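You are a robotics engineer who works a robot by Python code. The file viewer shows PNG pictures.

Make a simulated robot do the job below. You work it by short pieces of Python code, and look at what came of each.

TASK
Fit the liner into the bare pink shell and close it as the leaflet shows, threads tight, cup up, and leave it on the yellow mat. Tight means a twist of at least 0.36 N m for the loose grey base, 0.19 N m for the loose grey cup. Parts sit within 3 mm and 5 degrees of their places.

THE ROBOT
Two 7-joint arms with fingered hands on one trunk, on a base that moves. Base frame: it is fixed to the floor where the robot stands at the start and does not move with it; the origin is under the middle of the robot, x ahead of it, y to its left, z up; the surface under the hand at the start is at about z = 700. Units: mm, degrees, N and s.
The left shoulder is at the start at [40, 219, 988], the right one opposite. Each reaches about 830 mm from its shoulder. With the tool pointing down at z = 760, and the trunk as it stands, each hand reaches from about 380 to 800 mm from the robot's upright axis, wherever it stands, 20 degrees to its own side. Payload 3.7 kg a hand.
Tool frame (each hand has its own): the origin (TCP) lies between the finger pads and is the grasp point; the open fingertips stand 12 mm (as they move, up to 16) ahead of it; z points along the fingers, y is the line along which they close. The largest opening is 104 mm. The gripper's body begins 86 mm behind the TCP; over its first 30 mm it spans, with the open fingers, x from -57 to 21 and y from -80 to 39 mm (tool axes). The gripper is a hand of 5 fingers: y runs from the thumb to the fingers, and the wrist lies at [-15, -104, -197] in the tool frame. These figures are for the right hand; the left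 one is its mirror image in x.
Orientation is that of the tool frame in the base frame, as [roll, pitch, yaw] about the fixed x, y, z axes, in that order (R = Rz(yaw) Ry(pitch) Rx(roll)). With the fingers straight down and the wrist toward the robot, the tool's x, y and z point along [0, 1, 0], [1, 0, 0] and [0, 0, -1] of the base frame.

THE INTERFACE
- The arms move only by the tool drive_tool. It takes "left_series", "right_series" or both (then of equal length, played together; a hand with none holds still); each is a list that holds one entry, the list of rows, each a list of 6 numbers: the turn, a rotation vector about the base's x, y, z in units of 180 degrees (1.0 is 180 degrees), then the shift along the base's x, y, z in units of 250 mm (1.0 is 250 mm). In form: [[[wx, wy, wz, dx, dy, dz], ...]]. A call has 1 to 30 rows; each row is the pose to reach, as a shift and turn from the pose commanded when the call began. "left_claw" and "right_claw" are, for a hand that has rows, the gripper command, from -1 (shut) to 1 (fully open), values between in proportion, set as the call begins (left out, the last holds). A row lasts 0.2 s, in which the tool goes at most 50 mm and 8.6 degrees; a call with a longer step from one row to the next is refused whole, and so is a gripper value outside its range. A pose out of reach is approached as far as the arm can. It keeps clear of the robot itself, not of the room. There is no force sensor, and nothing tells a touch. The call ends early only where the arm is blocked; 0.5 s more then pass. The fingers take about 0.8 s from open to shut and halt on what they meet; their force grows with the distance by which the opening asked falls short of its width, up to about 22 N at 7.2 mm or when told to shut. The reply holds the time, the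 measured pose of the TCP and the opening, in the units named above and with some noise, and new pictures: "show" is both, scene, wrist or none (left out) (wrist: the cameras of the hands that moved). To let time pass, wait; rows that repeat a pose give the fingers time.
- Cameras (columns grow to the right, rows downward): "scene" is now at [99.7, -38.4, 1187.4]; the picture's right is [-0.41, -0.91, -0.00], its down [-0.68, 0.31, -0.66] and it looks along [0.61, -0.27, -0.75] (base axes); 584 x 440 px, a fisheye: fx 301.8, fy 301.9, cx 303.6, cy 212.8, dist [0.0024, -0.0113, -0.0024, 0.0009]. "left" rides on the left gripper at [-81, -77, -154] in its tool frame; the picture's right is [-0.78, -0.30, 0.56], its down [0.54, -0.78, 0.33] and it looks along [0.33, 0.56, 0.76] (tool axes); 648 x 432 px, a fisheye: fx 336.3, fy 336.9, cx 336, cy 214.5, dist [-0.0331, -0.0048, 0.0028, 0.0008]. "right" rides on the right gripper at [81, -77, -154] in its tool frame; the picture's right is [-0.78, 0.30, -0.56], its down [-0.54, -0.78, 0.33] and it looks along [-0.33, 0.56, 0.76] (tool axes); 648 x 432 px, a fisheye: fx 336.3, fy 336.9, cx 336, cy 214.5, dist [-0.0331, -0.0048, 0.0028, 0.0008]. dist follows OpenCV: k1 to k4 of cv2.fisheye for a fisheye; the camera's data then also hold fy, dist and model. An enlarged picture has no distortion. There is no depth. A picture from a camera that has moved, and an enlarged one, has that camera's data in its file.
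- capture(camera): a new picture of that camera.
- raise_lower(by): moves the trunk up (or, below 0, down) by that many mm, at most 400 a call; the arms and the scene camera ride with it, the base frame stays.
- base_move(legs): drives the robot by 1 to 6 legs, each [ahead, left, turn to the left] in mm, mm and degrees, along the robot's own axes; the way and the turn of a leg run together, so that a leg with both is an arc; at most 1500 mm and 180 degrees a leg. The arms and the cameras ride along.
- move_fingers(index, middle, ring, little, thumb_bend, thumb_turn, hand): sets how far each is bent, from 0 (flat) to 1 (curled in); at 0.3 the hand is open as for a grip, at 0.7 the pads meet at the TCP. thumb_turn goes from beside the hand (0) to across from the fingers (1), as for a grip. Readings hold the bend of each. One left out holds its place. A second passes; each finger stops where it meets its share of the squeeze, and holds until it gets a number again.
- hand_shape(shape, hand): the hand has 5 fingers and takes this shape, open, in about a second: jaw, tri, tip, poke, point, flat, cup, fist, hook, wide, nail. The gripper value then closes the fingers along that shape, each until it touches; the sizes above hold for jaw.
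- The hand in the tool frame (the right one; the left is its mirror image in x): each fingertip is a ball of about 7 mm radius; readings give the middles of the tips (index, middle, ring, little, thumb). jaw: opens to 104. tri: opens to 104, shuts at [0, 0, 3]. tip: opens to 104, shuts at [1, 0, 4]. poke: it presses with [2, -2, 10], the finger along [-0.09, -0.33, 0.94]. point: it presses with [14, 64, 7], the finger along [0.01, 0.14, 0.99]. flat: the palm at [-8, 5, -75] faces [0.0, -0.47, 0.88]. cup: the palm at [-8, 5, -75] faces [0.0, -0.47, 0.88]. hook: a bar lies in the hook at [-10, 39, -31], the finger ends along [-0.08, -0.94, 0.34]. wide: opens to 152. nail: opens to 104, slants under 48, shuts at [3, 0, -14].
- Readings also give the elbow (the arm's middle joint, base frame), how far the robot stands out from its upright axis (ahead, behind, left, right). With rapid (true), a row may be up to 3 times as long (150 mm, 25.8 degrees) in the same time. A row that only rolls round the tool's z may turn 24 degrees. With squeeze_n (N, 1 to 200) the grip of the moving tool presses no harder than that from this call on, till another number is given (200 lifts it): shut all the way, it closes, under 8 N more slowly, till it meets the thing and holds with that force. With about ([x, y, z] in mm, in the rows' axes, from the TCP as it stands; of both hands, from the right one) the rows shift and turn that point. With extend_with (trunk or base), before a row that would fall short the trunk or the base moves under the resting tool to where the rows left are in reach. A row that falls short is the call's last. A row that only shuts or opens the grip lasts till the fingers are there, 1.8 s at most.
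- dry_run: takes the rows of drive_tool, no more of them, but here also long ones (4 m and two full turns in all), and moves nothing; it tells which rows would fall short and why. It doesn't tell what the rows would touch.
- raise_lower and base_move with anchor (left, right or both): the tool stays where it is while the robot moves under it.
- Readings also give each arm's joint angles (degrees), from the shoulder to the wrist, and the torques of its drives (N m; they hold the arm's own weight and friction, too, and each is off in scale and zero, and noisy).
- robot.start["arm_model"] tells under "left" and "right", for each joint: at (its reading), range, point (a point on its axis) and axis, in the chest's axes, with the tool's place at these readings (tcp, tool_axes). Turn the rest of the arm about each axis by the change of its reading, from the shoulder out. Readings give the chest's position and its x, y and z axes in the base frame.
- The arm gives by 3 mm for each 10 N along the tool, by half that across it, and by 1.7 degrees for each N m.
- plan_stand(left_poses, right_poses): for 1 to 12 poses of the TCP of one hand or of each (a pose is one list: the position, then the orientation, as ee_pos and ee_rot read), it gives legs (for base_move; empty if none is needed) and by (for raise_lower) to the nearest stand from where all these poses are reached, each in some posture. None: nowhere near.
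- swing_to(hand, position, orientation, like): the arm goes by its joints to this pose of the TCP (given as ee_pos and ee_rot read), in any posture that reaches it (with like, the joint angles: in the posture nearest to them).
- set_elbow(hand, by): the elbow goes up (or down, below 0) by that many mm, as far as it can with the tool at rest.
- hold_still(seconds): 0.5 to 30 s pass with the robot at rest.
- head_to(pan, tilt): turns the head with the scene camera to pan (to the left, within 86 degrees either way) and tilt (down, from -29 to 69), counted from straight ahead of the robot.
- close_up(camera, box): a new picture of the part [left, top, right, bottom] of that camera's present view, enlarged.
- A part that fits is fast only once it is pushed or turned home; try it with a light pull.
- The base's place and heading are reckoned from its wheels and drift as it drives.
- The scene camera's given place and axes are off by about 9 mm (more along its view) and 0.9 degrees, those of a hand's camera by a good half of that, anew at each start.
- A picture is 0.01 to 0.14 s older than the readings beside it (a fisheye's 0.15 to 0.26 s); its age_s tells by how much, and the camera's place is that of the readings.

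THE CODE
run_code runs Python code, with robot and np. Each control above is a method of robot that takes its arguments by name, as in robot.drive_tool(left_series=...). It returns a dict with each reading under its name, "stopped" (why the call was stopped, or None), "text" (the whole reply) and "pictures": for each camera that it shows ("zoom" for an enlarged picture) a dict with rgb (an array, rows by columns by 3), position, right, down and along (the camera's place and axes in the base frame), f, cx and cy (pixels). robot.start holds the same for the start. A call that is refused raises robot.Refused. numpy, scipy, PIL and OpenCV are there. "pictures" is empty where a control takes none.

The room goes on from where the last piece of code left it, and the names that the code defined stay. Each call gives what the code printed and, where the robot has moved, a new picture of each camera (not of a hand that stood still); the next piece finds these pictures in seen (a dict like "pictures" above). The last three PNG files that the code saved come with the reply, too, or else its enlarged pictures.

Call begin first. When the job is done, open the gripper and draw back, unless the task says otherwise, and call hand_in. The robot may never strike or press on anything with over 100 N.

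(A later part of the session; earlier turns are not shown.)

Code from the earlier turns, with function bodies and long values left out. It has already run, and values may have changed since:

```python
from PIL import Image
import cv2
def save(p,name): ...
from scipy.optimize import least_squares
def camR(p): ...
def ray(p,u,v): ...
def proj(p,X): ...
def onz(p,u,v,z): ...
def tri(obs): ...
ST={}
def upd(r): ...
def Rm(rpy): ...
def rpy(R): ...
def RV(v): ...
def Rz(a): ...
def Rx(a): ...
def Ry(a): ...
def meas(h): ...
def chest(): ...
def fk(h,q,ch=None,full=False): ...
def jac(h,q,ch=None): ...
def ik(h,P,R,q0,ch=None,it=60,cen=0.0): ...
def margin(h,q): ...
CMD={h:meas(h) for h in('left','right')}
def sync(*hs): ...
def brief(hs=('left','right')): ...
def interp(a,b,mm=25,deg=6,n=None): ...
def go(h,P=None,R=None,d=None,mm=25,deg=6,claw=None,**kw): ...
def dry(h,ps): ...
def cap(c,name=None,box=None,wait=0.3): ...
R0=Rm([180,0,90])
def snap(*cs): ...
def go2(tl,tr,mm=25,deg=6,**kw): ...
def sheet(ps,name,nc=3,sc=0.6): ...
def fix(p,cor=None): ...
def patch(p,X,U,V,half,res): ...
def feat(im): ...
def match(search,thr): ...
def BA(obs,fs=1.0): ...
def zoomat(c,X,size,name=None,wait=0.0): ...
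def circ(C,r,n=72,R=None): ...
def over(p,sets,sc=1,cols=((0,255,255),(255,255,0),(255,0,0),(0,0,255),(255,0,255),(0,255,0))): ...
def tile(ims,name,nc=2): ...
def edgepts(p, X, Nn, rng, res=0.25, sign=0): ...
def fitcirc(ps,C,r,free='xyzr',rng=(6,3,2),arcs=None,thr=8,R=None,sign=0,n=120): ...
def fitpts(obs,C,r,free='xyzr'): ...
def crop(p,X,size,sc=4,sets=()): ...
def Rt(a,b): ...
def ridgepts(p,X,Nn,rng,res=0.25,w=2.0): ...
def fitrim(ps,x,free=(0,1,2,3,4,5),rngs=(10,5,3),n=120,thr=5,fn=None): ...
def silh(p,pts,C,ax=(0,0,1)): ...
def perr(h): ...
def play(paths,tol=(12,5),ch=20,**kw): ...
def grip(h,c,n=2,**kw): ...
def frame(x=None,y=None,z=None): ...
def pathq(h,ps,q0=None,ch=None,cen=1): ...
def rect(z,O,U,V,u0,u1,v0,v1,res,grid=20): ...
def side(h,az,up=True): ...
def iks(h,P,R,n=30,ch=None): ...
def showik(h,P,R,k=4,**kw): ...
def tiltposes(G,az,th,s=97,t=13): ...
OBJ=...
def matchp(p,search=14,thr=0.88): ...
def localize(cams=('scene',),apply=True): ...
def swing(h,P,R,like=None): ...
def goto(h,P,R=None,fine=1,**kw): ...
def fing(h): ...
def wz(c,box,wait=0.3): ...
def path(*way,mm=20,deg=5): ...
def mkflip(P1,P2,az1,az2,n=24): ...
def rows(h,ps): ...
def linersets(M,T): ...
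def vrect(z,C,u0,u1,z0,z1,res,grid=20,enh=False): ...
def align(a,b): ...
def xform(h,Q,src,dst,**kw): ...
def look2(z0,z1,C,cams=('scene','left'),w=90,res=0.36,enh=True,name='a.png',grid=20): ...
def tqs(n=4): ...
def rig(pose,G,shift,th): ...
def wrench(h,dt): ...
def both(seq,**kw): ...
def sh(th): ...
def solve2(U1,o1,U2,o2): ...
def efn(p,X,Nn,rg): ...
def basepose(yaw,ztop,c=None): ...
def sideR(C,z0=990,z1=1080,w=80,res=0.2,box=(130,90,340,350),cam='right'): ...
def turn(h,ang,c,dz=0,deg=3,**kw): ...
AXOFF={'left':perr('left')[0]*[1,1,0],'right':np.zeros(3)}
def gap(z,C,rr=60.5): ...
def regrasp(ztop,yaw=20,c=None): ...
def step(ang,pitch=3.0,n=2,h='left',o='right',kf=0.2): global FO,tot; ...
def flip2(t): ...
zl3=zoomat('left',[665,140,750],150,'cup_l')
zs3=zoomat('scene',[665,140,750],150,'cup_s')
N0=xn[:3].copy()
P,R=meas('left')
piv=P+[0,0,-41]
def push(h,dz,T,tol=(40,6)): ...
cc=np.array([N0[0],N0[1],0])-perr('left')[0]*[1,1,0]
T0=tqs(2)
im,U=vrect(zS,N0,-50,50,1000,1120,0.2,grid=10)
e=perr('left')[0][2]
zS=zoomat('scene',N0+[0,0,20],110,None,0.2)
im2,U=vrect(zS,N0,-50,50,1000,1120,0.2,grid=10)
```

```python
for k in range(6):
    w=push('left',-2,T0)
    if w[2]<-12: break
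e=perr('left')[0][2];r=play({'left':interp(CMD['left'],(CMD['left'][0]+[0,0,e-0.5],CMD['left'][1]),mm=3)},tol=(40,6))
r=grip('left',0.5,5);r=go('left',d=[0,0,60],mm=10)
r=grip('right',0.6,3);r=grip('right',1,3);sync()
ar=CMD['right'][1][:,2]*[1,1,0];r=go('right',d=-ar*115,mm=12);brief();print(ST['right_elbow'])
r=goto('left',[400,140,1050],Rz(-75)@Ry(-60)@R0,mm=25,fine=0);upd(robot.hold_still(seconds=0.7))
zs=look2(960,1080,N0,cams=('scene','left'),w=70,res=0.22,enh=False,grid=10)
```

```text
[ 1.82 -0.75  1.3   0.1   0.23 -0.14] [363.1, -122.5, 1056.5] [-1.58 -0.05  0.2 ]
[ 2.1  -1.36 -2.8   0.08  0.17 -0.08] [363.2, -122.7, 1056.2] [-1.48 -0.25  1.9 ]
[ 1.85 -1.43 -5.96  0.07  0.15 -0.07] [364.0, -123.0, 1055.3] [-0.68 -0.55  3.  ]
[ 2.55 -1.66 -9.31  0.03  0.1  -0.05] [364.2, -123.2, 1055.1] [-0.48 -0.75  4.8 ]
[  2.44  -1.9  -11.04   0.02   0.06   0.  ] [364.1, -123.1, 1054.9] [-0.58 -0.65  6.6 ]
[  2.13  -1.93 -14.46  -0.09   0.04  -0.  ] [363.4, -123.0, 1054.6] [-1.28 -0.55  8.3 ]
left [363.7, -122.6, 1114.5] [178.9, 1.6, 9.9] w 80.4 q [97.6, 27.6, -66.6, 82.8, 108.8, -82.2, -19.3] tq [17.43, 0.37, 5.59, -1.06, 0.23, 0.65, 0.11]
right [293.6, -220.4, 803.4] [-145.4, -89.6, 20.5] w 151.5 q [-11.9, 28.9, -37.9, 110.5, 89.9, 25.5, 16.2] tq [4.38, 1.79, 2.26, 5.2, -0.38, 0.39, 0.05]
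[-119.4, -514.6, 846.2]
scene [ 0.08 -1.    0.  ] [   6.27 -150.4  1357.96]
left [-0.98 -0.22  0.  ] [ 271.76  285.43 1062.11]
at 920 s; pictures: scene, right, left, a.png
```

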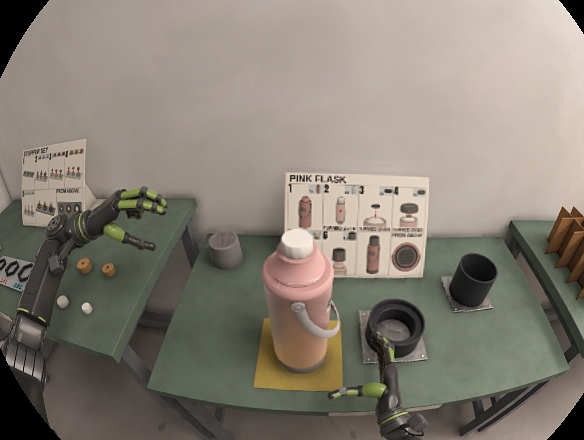

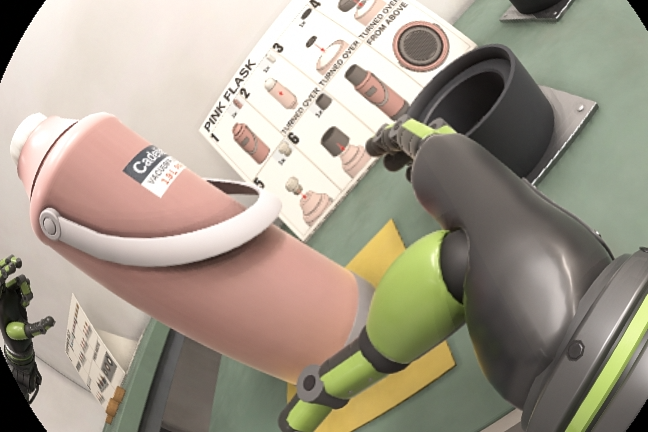

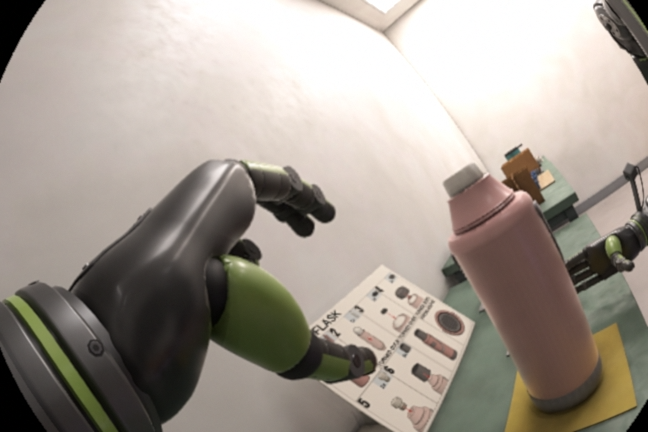

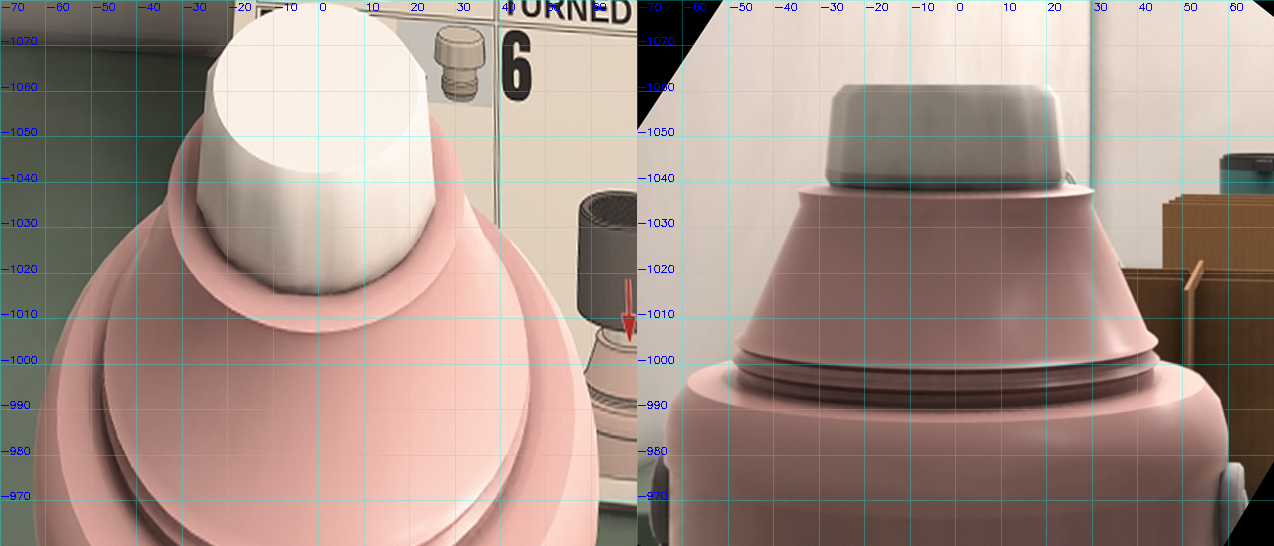

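```python
OBJ['flask']=np.array([366.3,-122.6,997.])
x,e=fitpts([(zl3,[(433,770-648),(355,676-648),(108,915-648),(195,1016-648),(330,935-648),(200,762-648)]),(zs3,[(879-648,865-648),(990-648,797-648),(1101-648,868-648),(990-648,933-648)])],[665,140,785],44);print(x,e)
print(silh(zs3,[(869-648,1000-648),(1098-648,1010-648),(876-648,900-648),(1101-648,900-648)],x[:3]))
OBJ['cup']=x[:3].copy()
r=go('right',[260,-330,900],mm=20);r=go('right',[260,-500,960],side('right',45),mm=25);brief(['right'])
upd(robot.hand_shape(shape='wide',hand='left'))
r=goto('left',[430,200,950],R0,mm=25,fine=0)
r=upd(robot.base_move(legs=[[110,0,0]]));upd(robot.hold_still(seconds=1.5));sync();brief();print(ST['robot x, y, heading'])
upd(robot.head_to(pan=10,tilt=45));localize();print(OBJ)
```

```text
[693.42 129.68 776.65  45.99] [  4.9   4.1   2.6   5.4 -14.8 -14.    3.6   2.3   0.4   1.1]
[[ 51.56 700.35]
 [-50.77 700.87]
 [ 48.72 756.8 ]
 [-47.32 762.11]]
right [260.6, -499.4, 959.7] [-177.6, -89.7, 42.8] w 151.5 q [-59.7, 51.9, 31.1, 130.8, 89.1, 14.0, 54.9] tq [-0.17, 4.78, 5.25, 3.5, -0.16, 1.0, 0.06]
left [541.6, 199.9, 949.7] [179.8, 0.0, 90.2] w 151.7 q [63.0, 62.0, -50.0, 98.0, 61.0, -74.7, 29.9] tq [14.0, 5.19, 6.05, 0.46, -0.44, 0.63, 0.13]
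right [369.6, -498.3, 960.3] [157.6, -89.8, 67.5] w 151.5 q [-59.7, 51.9, 30.9, 130.7, 88.8, 14.2, 55.0] tq [-0.01, 5.15, 4.84, 3.12, -0.13, 1.1, 0.01]
[-10.0, -157.6, -0.2]
loc [-1.61  1.13  0.14] [15] 0.04
{'shell': array([ 411.42, -348.18, 1021.8 ]), 'linertop': array([ 527.55, -609.94, 1022.5 ]), 'holder': array([ 538.65, -610.71,  707.  ]), 'ring': array([ 416.71, -689.8 ,  707.  ]), 'mat': array([ 362.27, -120.69,  702.67]), 'base': array([320.58, 131.1 , 734.5 ]), 'flask': array([ 364.12, -121.68,  997.  ]), 'cup': array([690.61, 131.42, 776.65])}
at 933 s; pictures: scene, right, left
```

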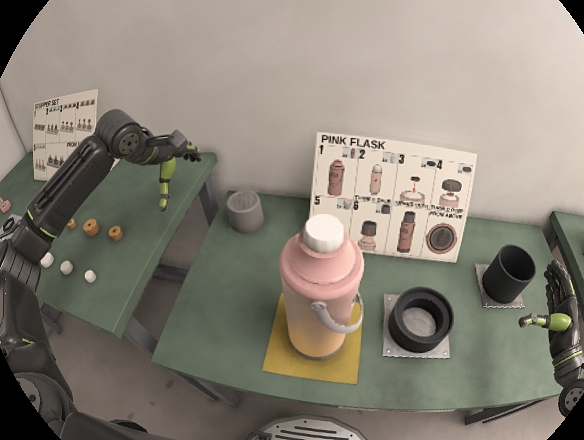

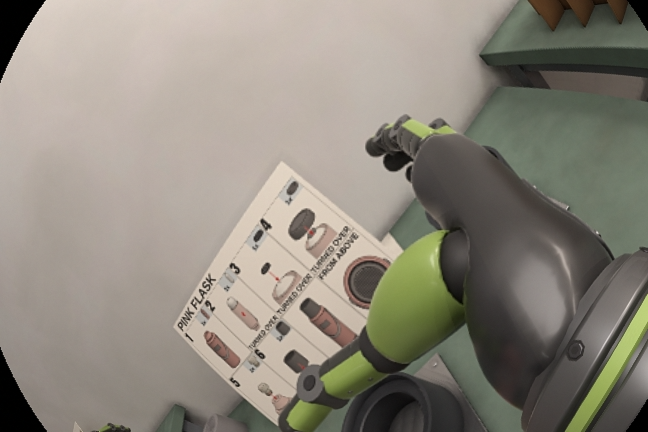

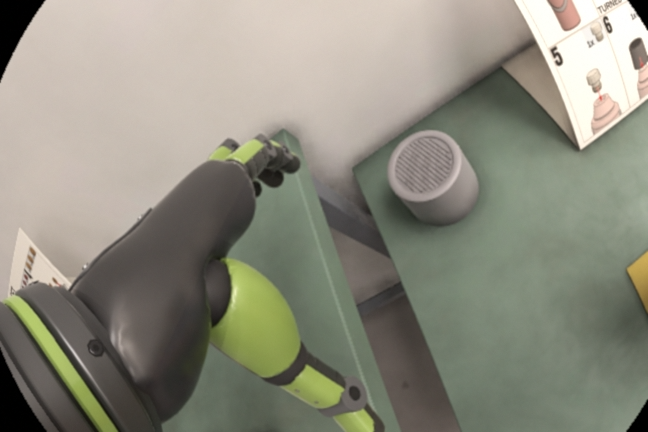

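```python
pl=fix(cap('left'));print('back edge',onz(pl,354,167,701),onz(pl,500,66,701),onz(pl,283,130,701))
K0=OBJ['cup'].copy();za=zoomat('left',K0-[0,0,25],140,None,0.2);zb=zoomat('scene',K0-[0,0,25],140)
r=goto('left',[600,215,880],R0,mm=20);upd(robot.hold_still(seconds=0.7));brief(['left'])
zc=zoomat('left',K0-[0,0,25],140,None,0.2)
tile([over(z,[circ(K0,46,48),circ(K0,36,36),circ([K0[0],K0[1],701],51,48)]) for z in(za,zb,zc)],'a.png')
```

```text
back edge [814.78 231.36 701.  ] [814.08 -63.48 701.  ] [1016.21  336.18  701.  ]
left [601.1, 215.4, 880.9] [-179.9, -0.1, 90.2] w 151.7 q [60.6, 52.6, -52.3, 79.3, 57.4, -64.8, 21.1] tq [15.9, 5.22, 5.59, 1.45, -0.31, 0.69, 0.14]
at 936 s; pictures: scene, left, a.png
```

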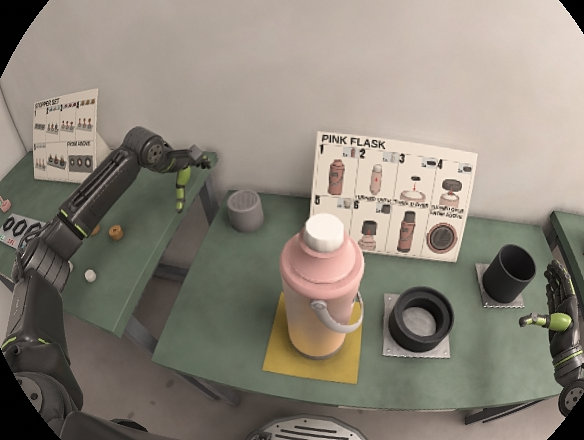

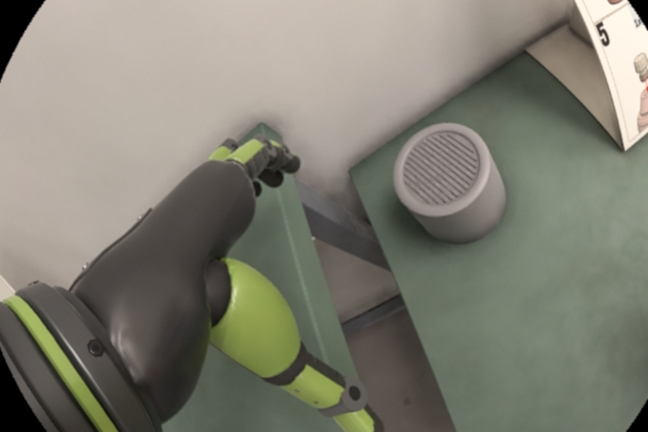

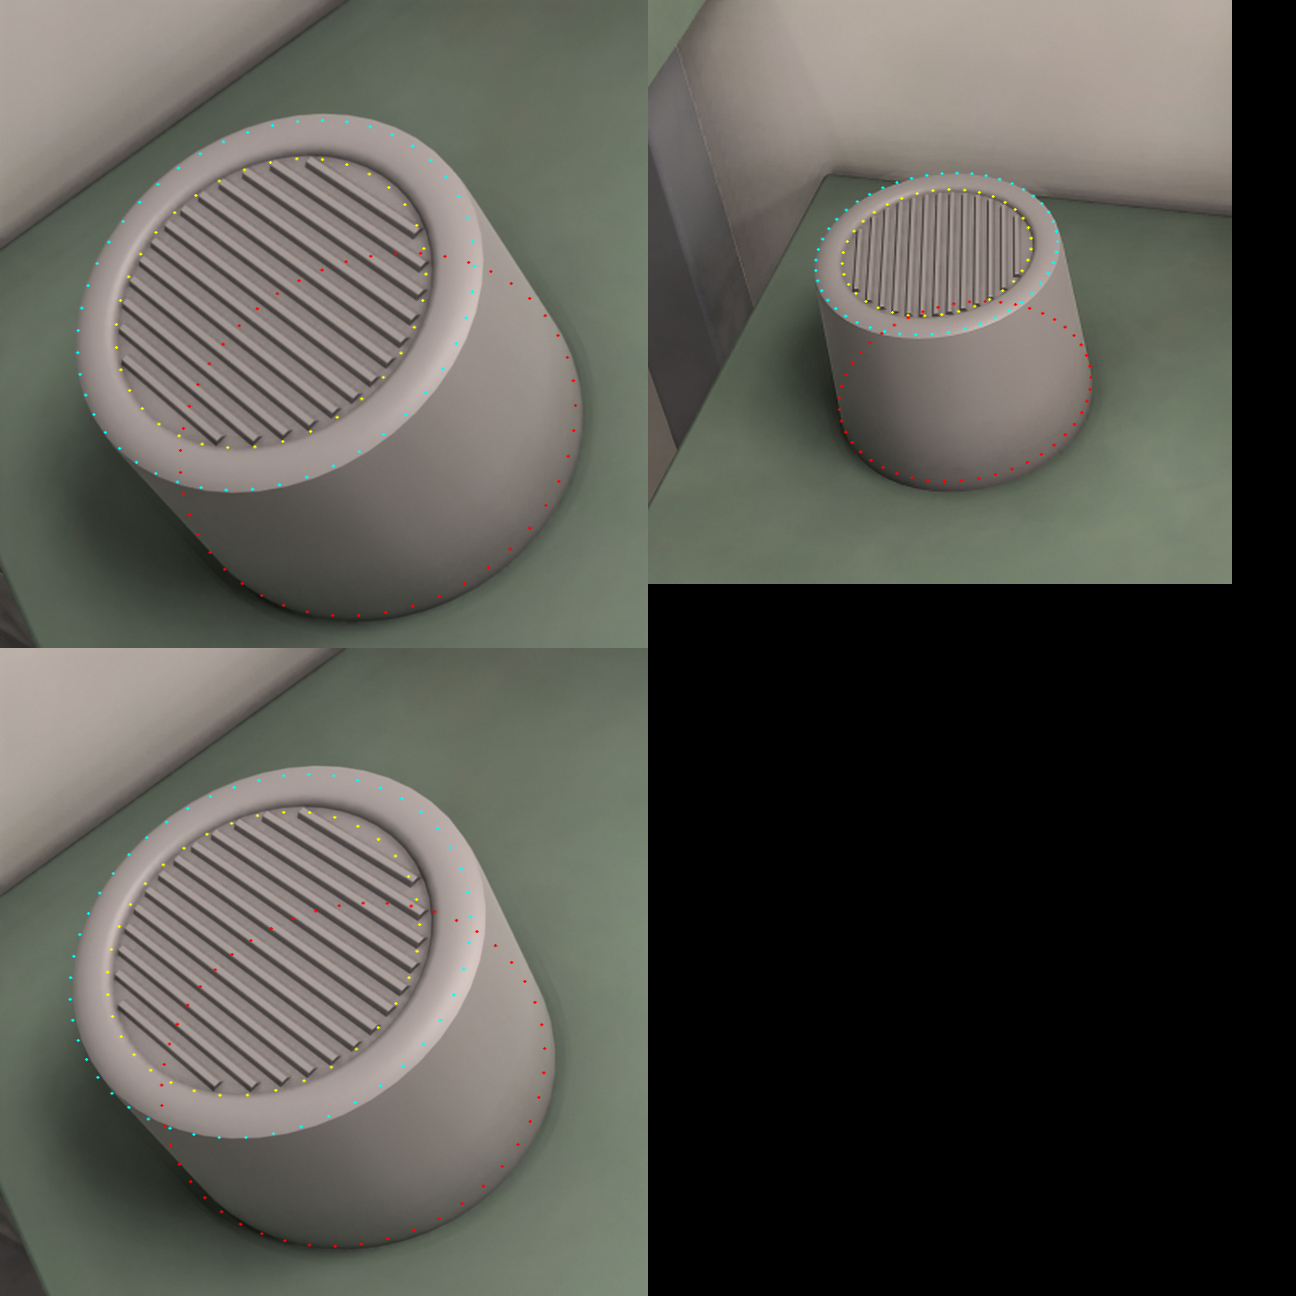

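```python
K0=np.array([690.5,130.0,777.5]);OBJ['cup']=K0.copy()
Rc=Rz(0)@R0@Ry(-10);Pc=K0+[0,-7,-16]
print(dry('left',[(Pc+[0,0,60],Rc),(Pc,Rc)]))
r=grip('left',0.75,3)
r=goto('left',Pc+[0,0,55],Rc,mm=20);r=goto('left',Pc+[0,0,15],Rc,mm=10);t0=tqs(1);r=goto('left',Pc,Rc,mm=5);t=tqs(1);print(wrench('left',t['left']-t0['left']),perr('left'));brief(['left'])
ims=[zoomat('left',K0-[0,0,20],150,None,0.2)['rgb']]
r=grip('left',0.45,3);r=grip('left',-1,7);fing('left')
P,R=meas('left');KT=(R.T@(K0-P),R.T@np.array([0,0,1.]))
ims.append(zoomat('left',K0-[0,0,20],150,None,0.3)['rgb'])
r=go('left',d=[0,0,35],mm=7);upd(robot.hold_still(seconds=0.7));fing('left')
P,R=meas('left');Kc=P+R@KT[0]
ims+=[over(z,[circ(Kc,47,48),circ(Kc-[0,0,76],51.5,48)]) for z in(zoomat('left',Kc-[0,0,20],150,None,0.2),zoomat('scene',Kc-[0,0,30],170))];tile(ims,'a.png')
```

```text
every row is in reach
left fingertips at the last pose, as now bent (base frame): [[774.0, 120.0, 777.0], [775.0, 136.0, 773.0], [775.0, 154.0, 774.0], [769.0, 174.0, 791.0], [608.0, 125.0, 778.0]]
[ 4.04 -0.59 -1.1   0.03  0.65 -0.13] (array([-1.1,  0.6, -0.2]), array([-0. ,  0. , -0.1]))
left [689.4, 123.6, 761.3] [180.0, 10.0, 89.9] w 132.9 q [60.7, 25.3, -50.6, 38.6, 60.4, -46.4, 6.5] tq [20.03, 2.85, 3.04, 2.81, 0.05, 0.76, 0.14]
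left w 93.4 [0.32, 0.35, 0.37, 0.37, 0.34, 0.98] [[-6.3, 56.7, 2.9], [10.7, 52.8, 3.9], [28.5, 50.2, 1.2], [43.3, 50.8, -15.8], [-0.1, -52.4, 3.8]]
left w 93.2 [0.32, 0.35, 0.37, 0.37, 0.34, 0.98] [[-5.3, 56.2, 3.8], [10.7, 52.8, 3.9], [26.8, 50.0, 0.1], [43.3, 50.8, -15.8], [1.0, -52.6, 3.3]]
at 952 s; pictures: scene, left, a.png
```

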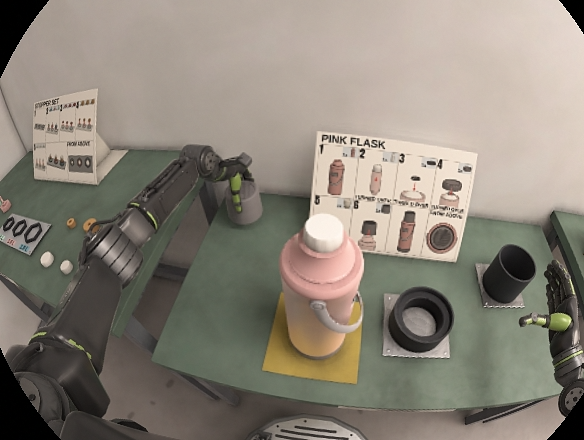

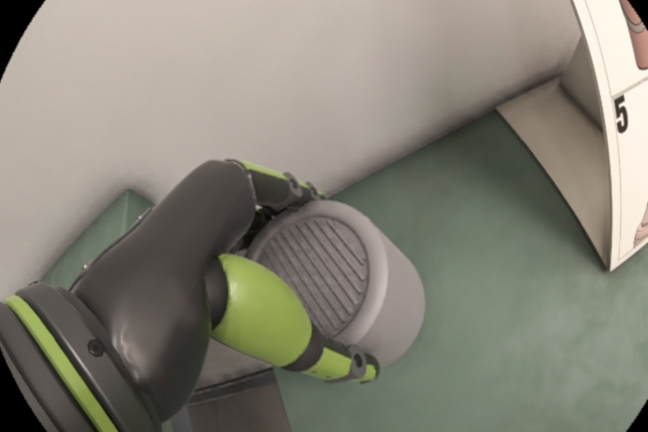

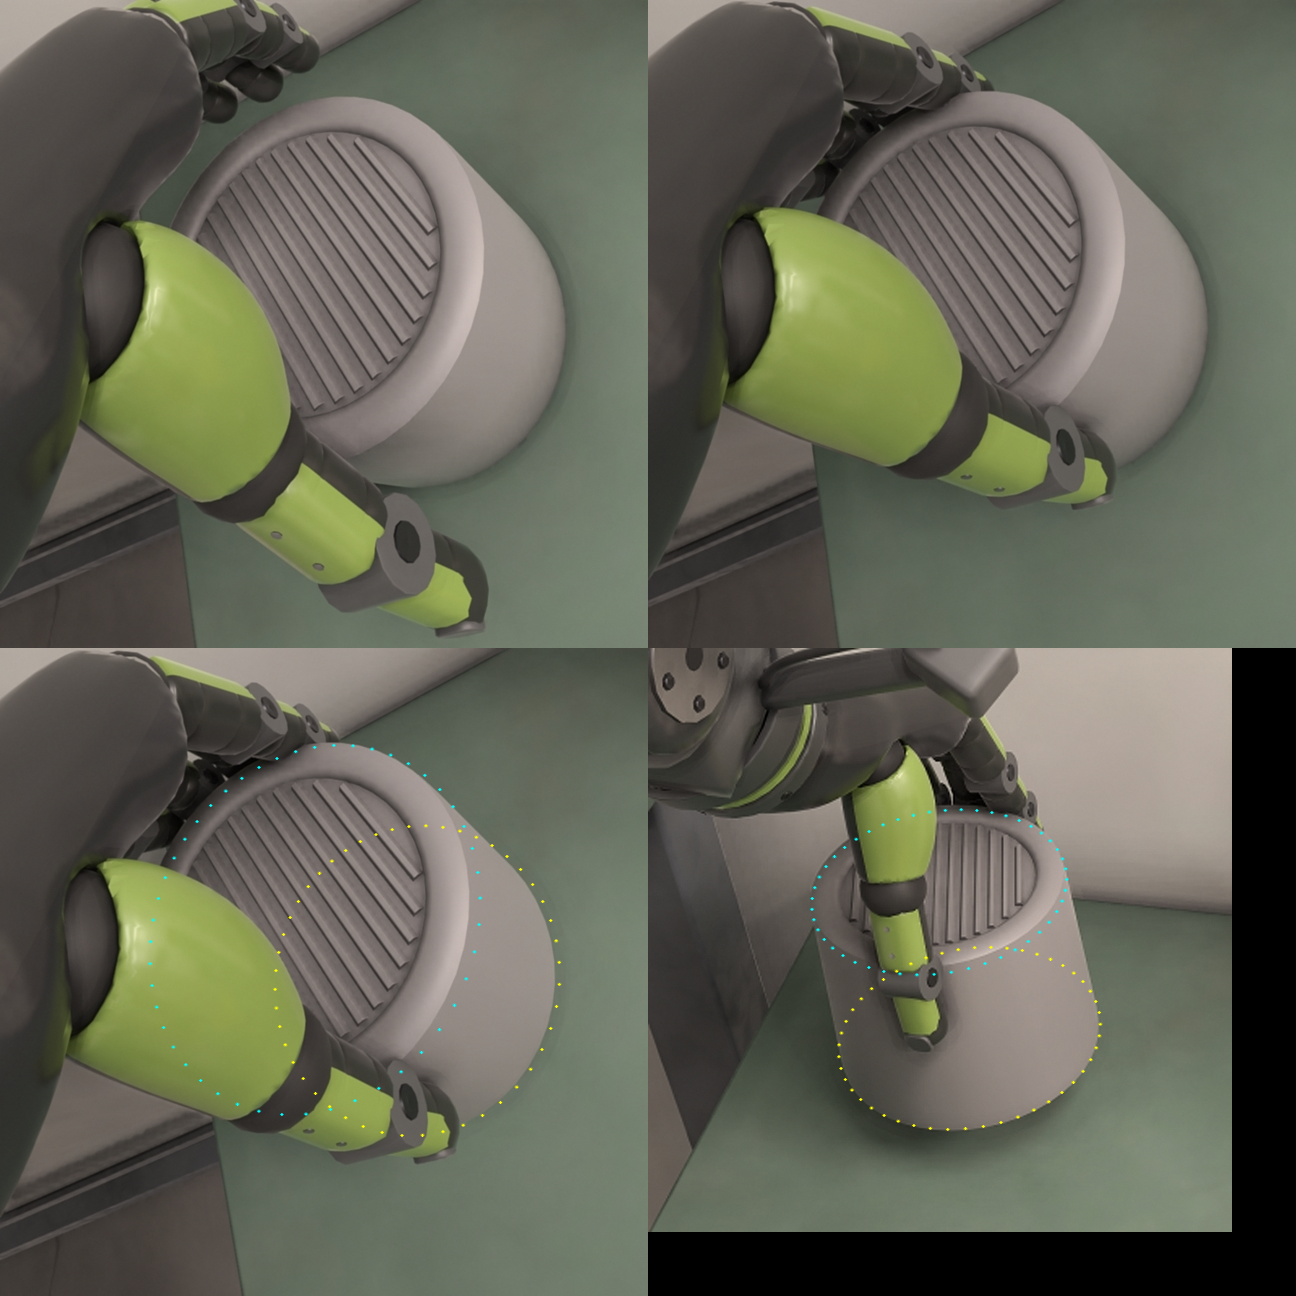

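```python
r=go('left',[600,130,950],mm=22);r=go('left',[500,130,1130],mm=25);fing('left')
r=upd(robot.base_move(legs=[[-140,70,0]]));upd(robot.hold_still(seconds=1.5));sync();brief();print(ST['robot x, y, heading'])
upd(robot.head_to(pan=-5,tilt=40));localize();F0=OBJ['flask'];print(F0)
def cuppose(yaw,ztop,c):
    R=Rz(yaw)@R0@Ry(-10);return np.array([c[0],c[1],ztop])-R@KT[0],R
print(dry('left',path(CMD['left'],cuppose(20,1160,F0),cuppose(20,1078,F0),mm=40)+[cuppose(y,1075,F0) for y in range(5,-101,-15)]))
Ru=side('right',50);au=Ru[:,2];Gp=np.array([F0[0],F0[1],935.])-au*135
print(dry('right',path(CMD['right'],(Gp,Ru),(Gp-[0,0,132],Ru),(Gp-[0,0,132]+au*135,Ru),mm=30)))
r=goto('right',Gp,Ru,mm=22);brief(['right']);print(ST['right_elbow'])
```

```text
left w 99.8 [0.33, 0.35, 0.37, 0.37, 0.33, 0.98] [[-5.9, 54.7, 3.7], [10.9, 52.3, 4.0], [27.5, 49.6, 1.0], [43.3, 50.8, -15.8], [0.0, -52.5, 3.0]]
left [356.9, 202.3, 1130.1] [179.9, 10.0, 90.3] w 100.9 q [85.0, 55.1, -43.7, 99.1, 75.3, -97.7, 39.5] tq [14.3, 1.5, 4.8, -0.64, -0.39, 0.73, 0.13]
right [228.9, -429.0, 960.6] [157.6, -89.8, 67.5] w 151.5 q [-59.6, 51.9, 30.7, 130.7, 88.6, 14.2, 55.2] tq [0.14, 5.11, 5.01, 3.12, -0.13, 1.08, 0.02]
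[-149.6, -80.5, 0.2]
loc [ 1.58 -0.7  -0.17] [14] 0.17
[ 366.4  -122.11  997.  ]
every row is in reach
left fingertips at the last pose, as now bent (base frame): [[344.0, -176.0, 1059.0], [362.0, -174.0, 1055.0], [379.0, -175.0, 1054.0], [396.0, -179.0, 1069.0], [371.0, -68.0, 1057.0]]
every row is in reach
right fingertips at the last pose, as now bent (base frame): [[422.0, -185.0, 809.0], [422.0, -184.0, 792.0], [420.0, -187.0, 775.0], [402.0, -200.0, 757.0], [293.0, -79.0, 803.0]]
right [280.2, -224.5, 933.8] [-11.5, -89.7, -118.7] w 151.6 q [-6.9, 48.0, -33.3, 133.9, 130.4, 39.1, -8.6] tq [5.32, 6.05, 3.64, 4.45, -0.52, -0.16, 0.01]
[-117.1, -531.3, 905.8]
at 965 s; pictures: scene, right, left
```

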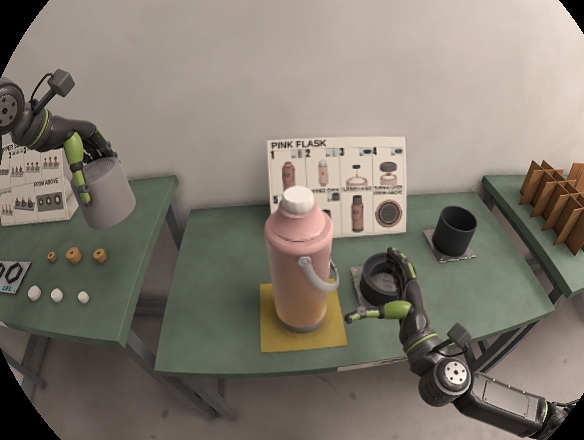

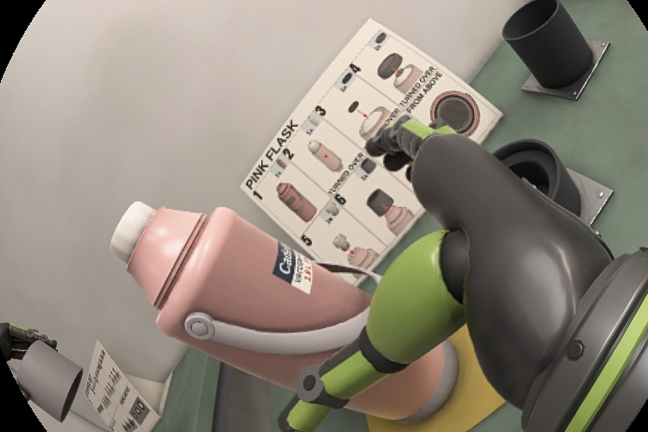

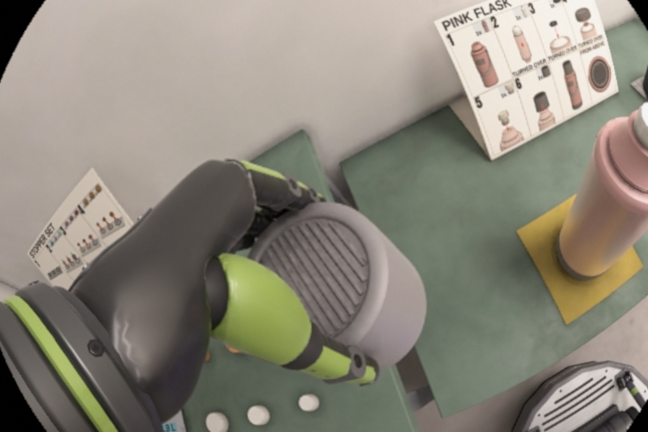

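```python
print(KT, F0, AXOFF)
print(CMD)
r=robot.hold_still(seconds=0.5); print(r['text'])
```

```text
(array([  3.68,   0.42, -15.98]), array([-0.17,  0.  , -0.98])) [ 366.4  -122.11  997.  ] {'left': array([0., 0., 0.]), 'right': array([0., 0., 0.])}
{'left': (array([ 356.9,  202.3, 1130.1]), array([[-0.01,  1.  ,  0.  ],
       [ 0.98,  0.01, -0.17],
       [-0.17,  0.  , -0.98]])), 'right': (array([ 279.62, -225.53,  935.  ]), array([[-0.  ,  0.77,  0.64],
       [-0.  , -0.64,  0.77],
       [ 1.  ,  0.  , -0.  ]]))}
time: 965.6
left_ee_pos: [358.4, 203.2, 1131.0]
left_ee_rot: [179.9, 10.1, 90.3]
left_width: 101.5
left_shape: wide
left_bend: [0.33, 0.35, 0.37, 0.37, 0.33, 0.98]
left_fingertips: [[-4.9, 55.2, 4.3], [10.7, 51.9, 5.6], [27.1, 50.0, 1.8], [43.3, 50.8, -15.8], [1.3, -52.7, 3.5]]
left_joint angles: [85.0, 55.1, -43.7, 99.1, 75.3, -97.7, 39.5]
left_joint torques: [14.16, 1.53, 4.85, -0.64, -0.38, 0.7, 0.11]
left_elbow: [84.0, 392.9, 1127.3]
right_ee_pos: [280.5, -224.7, 933.8]
right_ee_rot: [-26.7, -89.8, -103.3]
right_width: 151.6
right_shape: wide
right_bend: [0.14, 0.16, 0.13, 0.0, 0.0, 1.0]
right_fingertips: [[5.5, 82.8, -13.5], [-11.2, 83.4, -13.8], [-28.1, 82.8, -17.6], [-46.0, 76.2, -37.8], [-0.3, -83.7, -15.7]]
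right_joint angles: [-6.8, 48.0, -33.2, 133.9, 130.4, 39.1, -8.5]
right_joint torques: [4.92, 6.25, 3.67, 4.48, -0.68, -0.05, 0.01]
right_elbow: [-117.1, -531.3, 905.8]
trunk travel left (down, up): [-365.0, 106.0]
robot x, y, heading: [-149.7, -80.5, 0.2]
stands out: [581.0, 366.0, 550.0, 522.0]
chest position: [-146.8, -82.5, 1127.3]
chest axes: [[1.0, 0.0013, -0.0009], [-0.0013, 1.0, -0.0004], [0.0009, 0.0004, 1.0]]
head pan, tilt: [-5.0, 39.9]
at 966 s; pictures: scene
```

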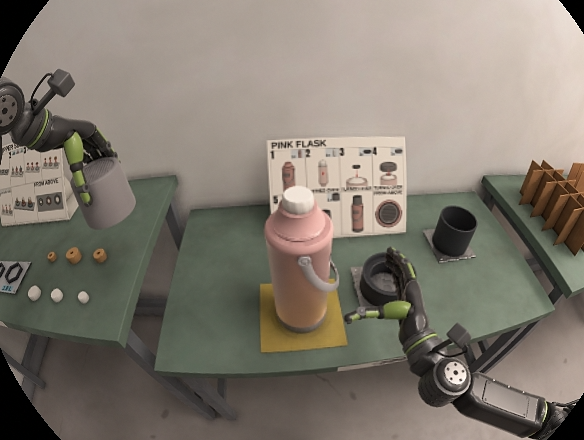

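```python
P,R=cuppose(20,1165,F0)
sync('left')
r=go('left',d=[0,0,P[2]-CMD['left'][0][2]],mm=15)
r=goto('left',P,R,mm=20,deg=4)
print(r['bad'],perr('left'),ST['left_width'])
zs=look2(960,1170,F0,cams=('scene','right'),w=90,res=0.4)
print(ST['left_joint angles'])
```

```text
False (array([-0.09,  1.77, -1.2 ]), array([-0.21, -0.29,  0.34])) 96.6
scene [-0.07 -1.    0.  ] [ -27.86  -96.4  1347.13]
right [ 0.57 -0.82  0.  ] [ 124.82 -288.48 1009.99]
[113.3, 7.2, -79.8, 81.4, 72.7, -99.7, 94.1]
at 973 s; pictures: scene, left, a.png
```

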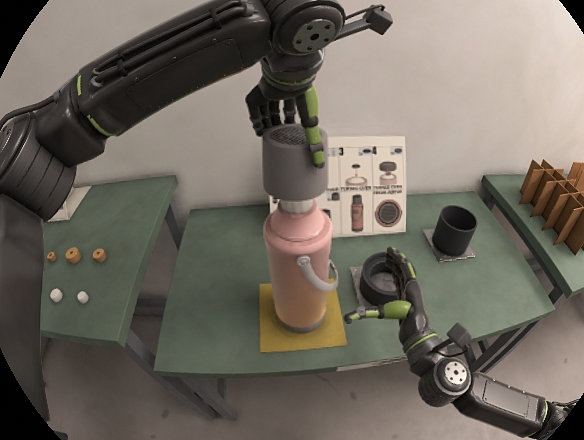

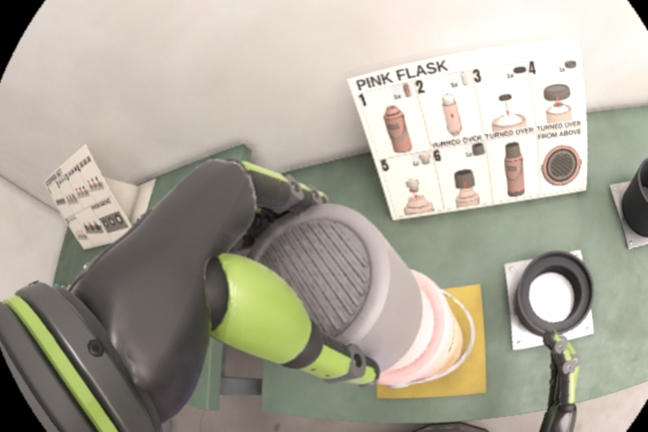

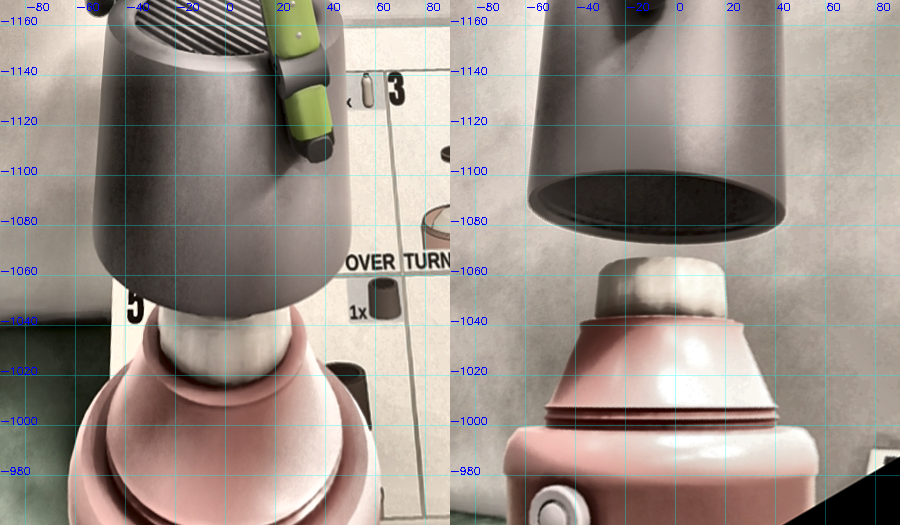

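```python
fing('left')
```

```text
left w 96.6 [0.32, 0.35, 0.37, 0.37, 0.33, 0.99] [[-5.4, 56.1, 4.1], [10.3, 51.5, 5.7], [27.1, 50.0, 1.8], [43.3, 50.8, -15.8], [1.6, -53.1, 2.8]]
at 973 s; pictures: none, as the robot has not moved
```

```python
zr=zoomat('right',[F0[0],F0[1],1075],210,None,0.3)
zsn=zoomat('scene',[F0[0],F0[1],1085],220,None,0.1)
p,R=meas('left');top=p+R@KT[0];up=R@KT[1];print(top,up)
bot=top-76*up
def enh(z):
    z=dict(z);lab=cv2.cvtColor(cv2.GaussianBlur(z['rgb'],(0,0),0.7),cv2.COLOR_RGB2LAB);lab[...,0]=cv2.createCLAHE(4,(6,6)).apply(lab[...,0]);z['rgb']=cv2.cvtColor(lab,cv2.COLOR_LAB2RGB);return z
sets=[circ(top,47),circ(bot,51.5),circ([F0[0],F0[1],1003],46.5),circ([F0[0],F0[1],1039],33)]
Image.fromarray(over(enh(zr),sets,sc=2)).save('a.png');Image.fromarray(over(enh(zsn),sets,sc=2)).save('b.png');print(zr['rgb'].shape,zsn['rgb'].shape)
```

```text
[ 366.19 -120.3  1163.77] [-0.  0.  1.]
(648, 648, 3) (584, 584, 3)
at 973 s; pictures: a.png, b.png
```

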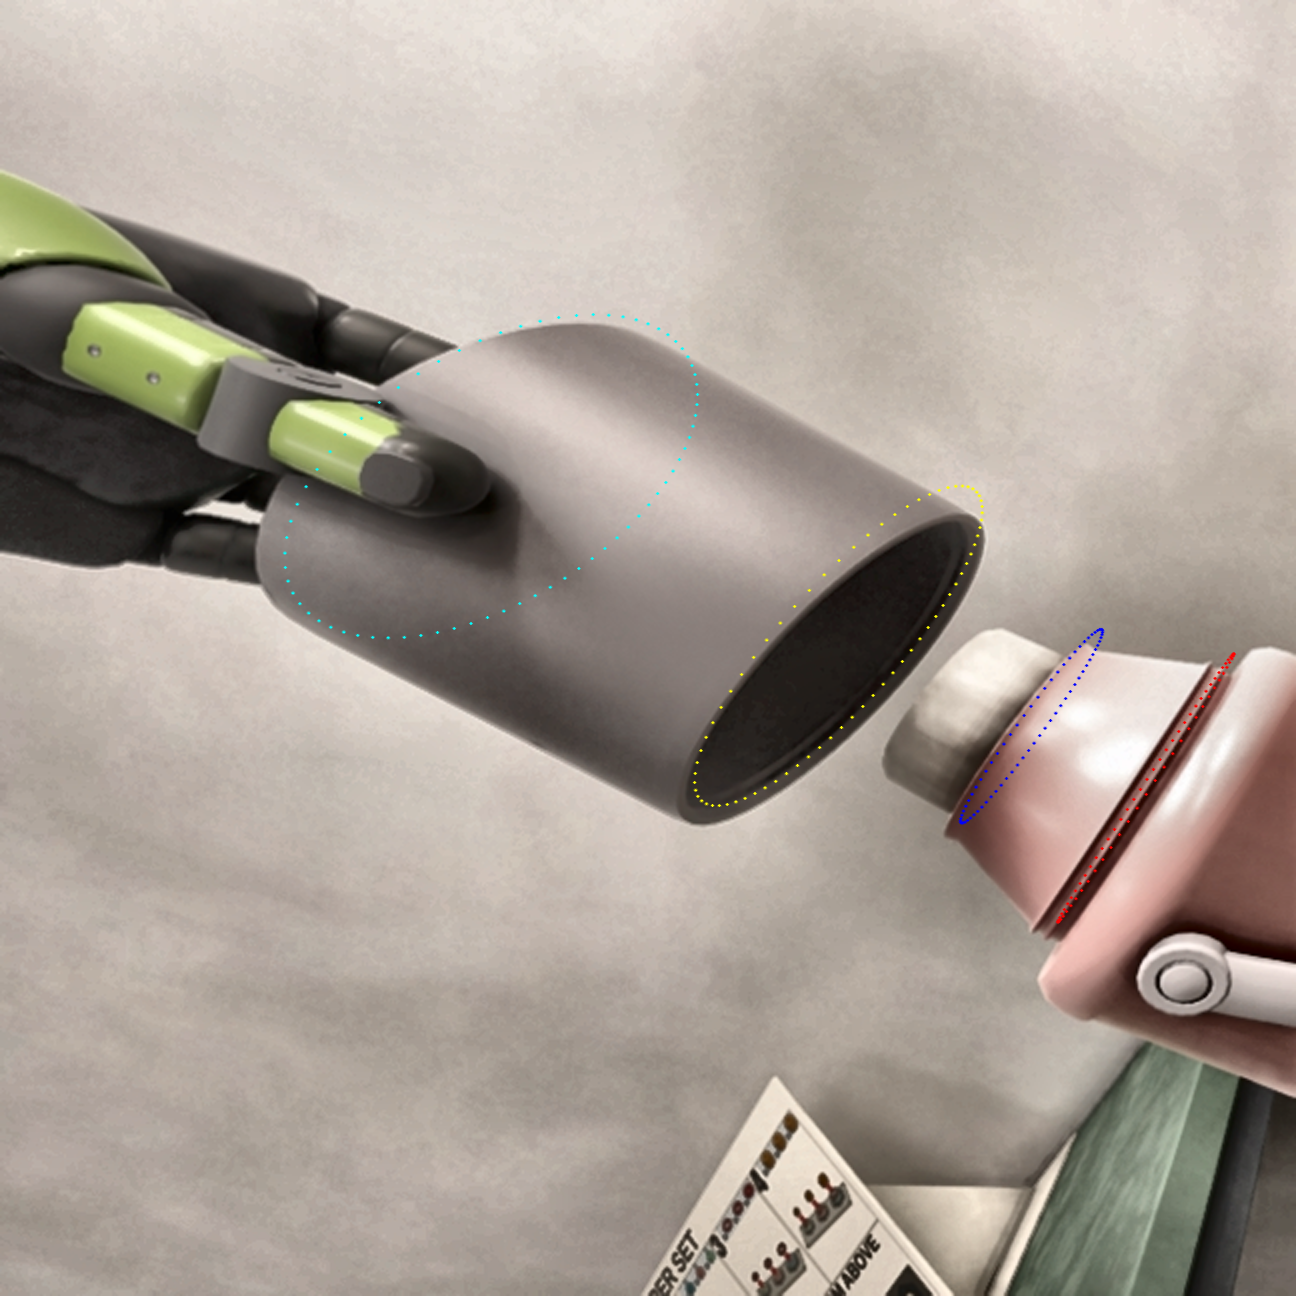

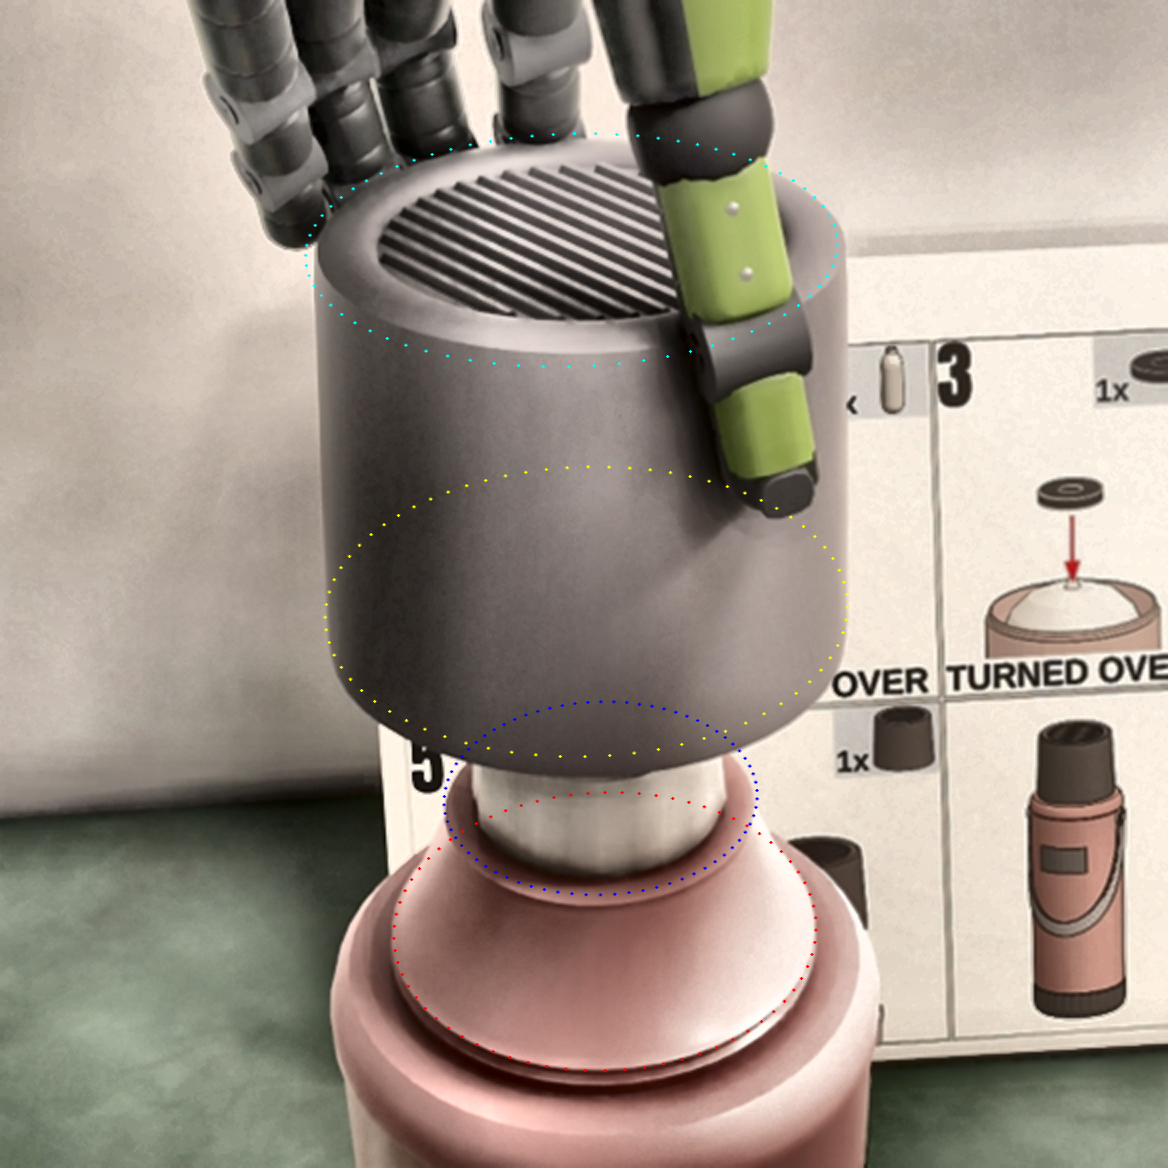

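```python
from scipy.spatial import ConvexHull
def frus(x,n=180):
    R=Rt(*x[3:5]);b=np.array(x[:3]);u=R[:,2]
    return np.vstack([circ(b,x[5],n,R),circ(b+u*x[7],x[6],n,R)])
def hullpts(p,X,step=4):
    uv=proj(p,X);h=uv[ConvexHull(uv).vertices];h=np.vstack([h,h[:1]]);s=np.r_[0,np.cumsum(np.linalg.norm(np.diff(h,axis=0),axis=1))]
    t=np.arange(0,s[-1],step);q=np.stack([np.interp(t,s,h[:,0]),np.interp(t,s,h[:,1])],1)
    tt=np.roll(q,-1,0)-np.roll(q,1,0);tt/=np.linalg.norm(tt,axis=1,keepdims=True);m=np.stack([tt[:,1],-tt[:,0]],1);m*=np.sign(((q-q.mean(0))*m).sum(1,keepdims=True))
    return q,m
def edges_at(p,q,m,rng):
    s=np.arange(-rng,rng+1e-6,.25);G=(q[:,None]+m[:,None]*s[None,:,None]).astype(np.float32)
    im=cv2.GaussianBlur(p['rgb'].astype(np.float32),(0,0),0.8);v=cv2.remap(im,G[...,0],G[...,1],cv2.INTER_LINEAR,borderMode=cv2.BORDER_REPLICATE)
    g=np.linalg.norm(v[:,6:]-v[:,:-6],axis=2);i=g.argmax(1);return q+m*s[3:-3][i][:,None],g.max(1)
def sdist(p,X,e):
    uv=proj(p,X);eq=ConvexHull(uv).equations;return (e@eq[:,:2].T+eq[:,2]).max(1)
def fitfrus(ps,x,free,rngs=(14,7,4),offs=None):
    x=np.array(x,float);idx=list(free);offs=offs or [np.zeros(3)]*len(ps)
    for rg in rngs:
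        D=[]
        for p,o in zip(ps,offs):
            q,m=hullpts(p,frus(x)+o);e,g=edges_at(p,q,m,rg);D.append((p,o,e[g>6]))
        def res(y):
            z=x.copy();z[idx]=y;X=frus(z);return np.concatenate([sdist(p,X+o,e) for p,o,e in D])
        s=least_squares(res,x[idx],loss='cauchy',f_scale=0.7,diff_step=None);x[idx]=s.x
    return x,(len(s.fun),np.median(np.abs(s.fun)).round(2))
# neck cone in each view gives that view's offset
neck=np.array([F0[0],F0[1],1005.5,0,0,46.5,33,34])
offs=[]
for p,ini in ((zr,[-3,4,2]),(zsn,[0,0.5,-1.5])):
    n0=neck.copy();n0[:3]+=ini
    d=neck[:3]-p['position'];d/=np.linalg.norm(d)
    x,q=fitfrus([p],n0,[0,1,2],rngs=(6,4,3));o=x[:3]-neck[:3];print(x,q,o,o@d);o=o-d*(o@d);offs.append(o)
print(offs)
x0=np.r_[bot+[-1.5,0,-2],0,0,51.5,47,75]
xc,q=fitfrus([zr,zsn],x0,range(8),offs=offs);print(xc,q)
Image.fromarray(over(enh(zr),[frus(xc,60)+offs[0],frus(neck,60)+offs[0]],sc=1.5)).save('a.png');Image.fromarray(over(enh(zsn),[frus(xc,60)+offs[1],frus(neck,60)+offs[1]],sc=1.5)).save('b.png')
```

```text
[ 371.56 -111.48 1007.41    0.      0.     46.5    33.     34.  ] (102, np.float64(0.26)) [ 5.16 10.63  1.91] 10.251808060580093
[ 366.58 -121.65 1002.96    0.      0.     46.5    33.     34.  ] (115, np.float64(0.27)) [ 0.19  0.46 -2.54] 1.7792128600447583
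[array([-3.28,  4.82,  2.07]), array([-1.15,  0.55, -1.37])]
[ 365.32 -121.18 1083.3     0.92    2.74   51.05   47.06   79.89] (470, np.float64(0.46))
at 973 s; pictures: a.png, b.png
```

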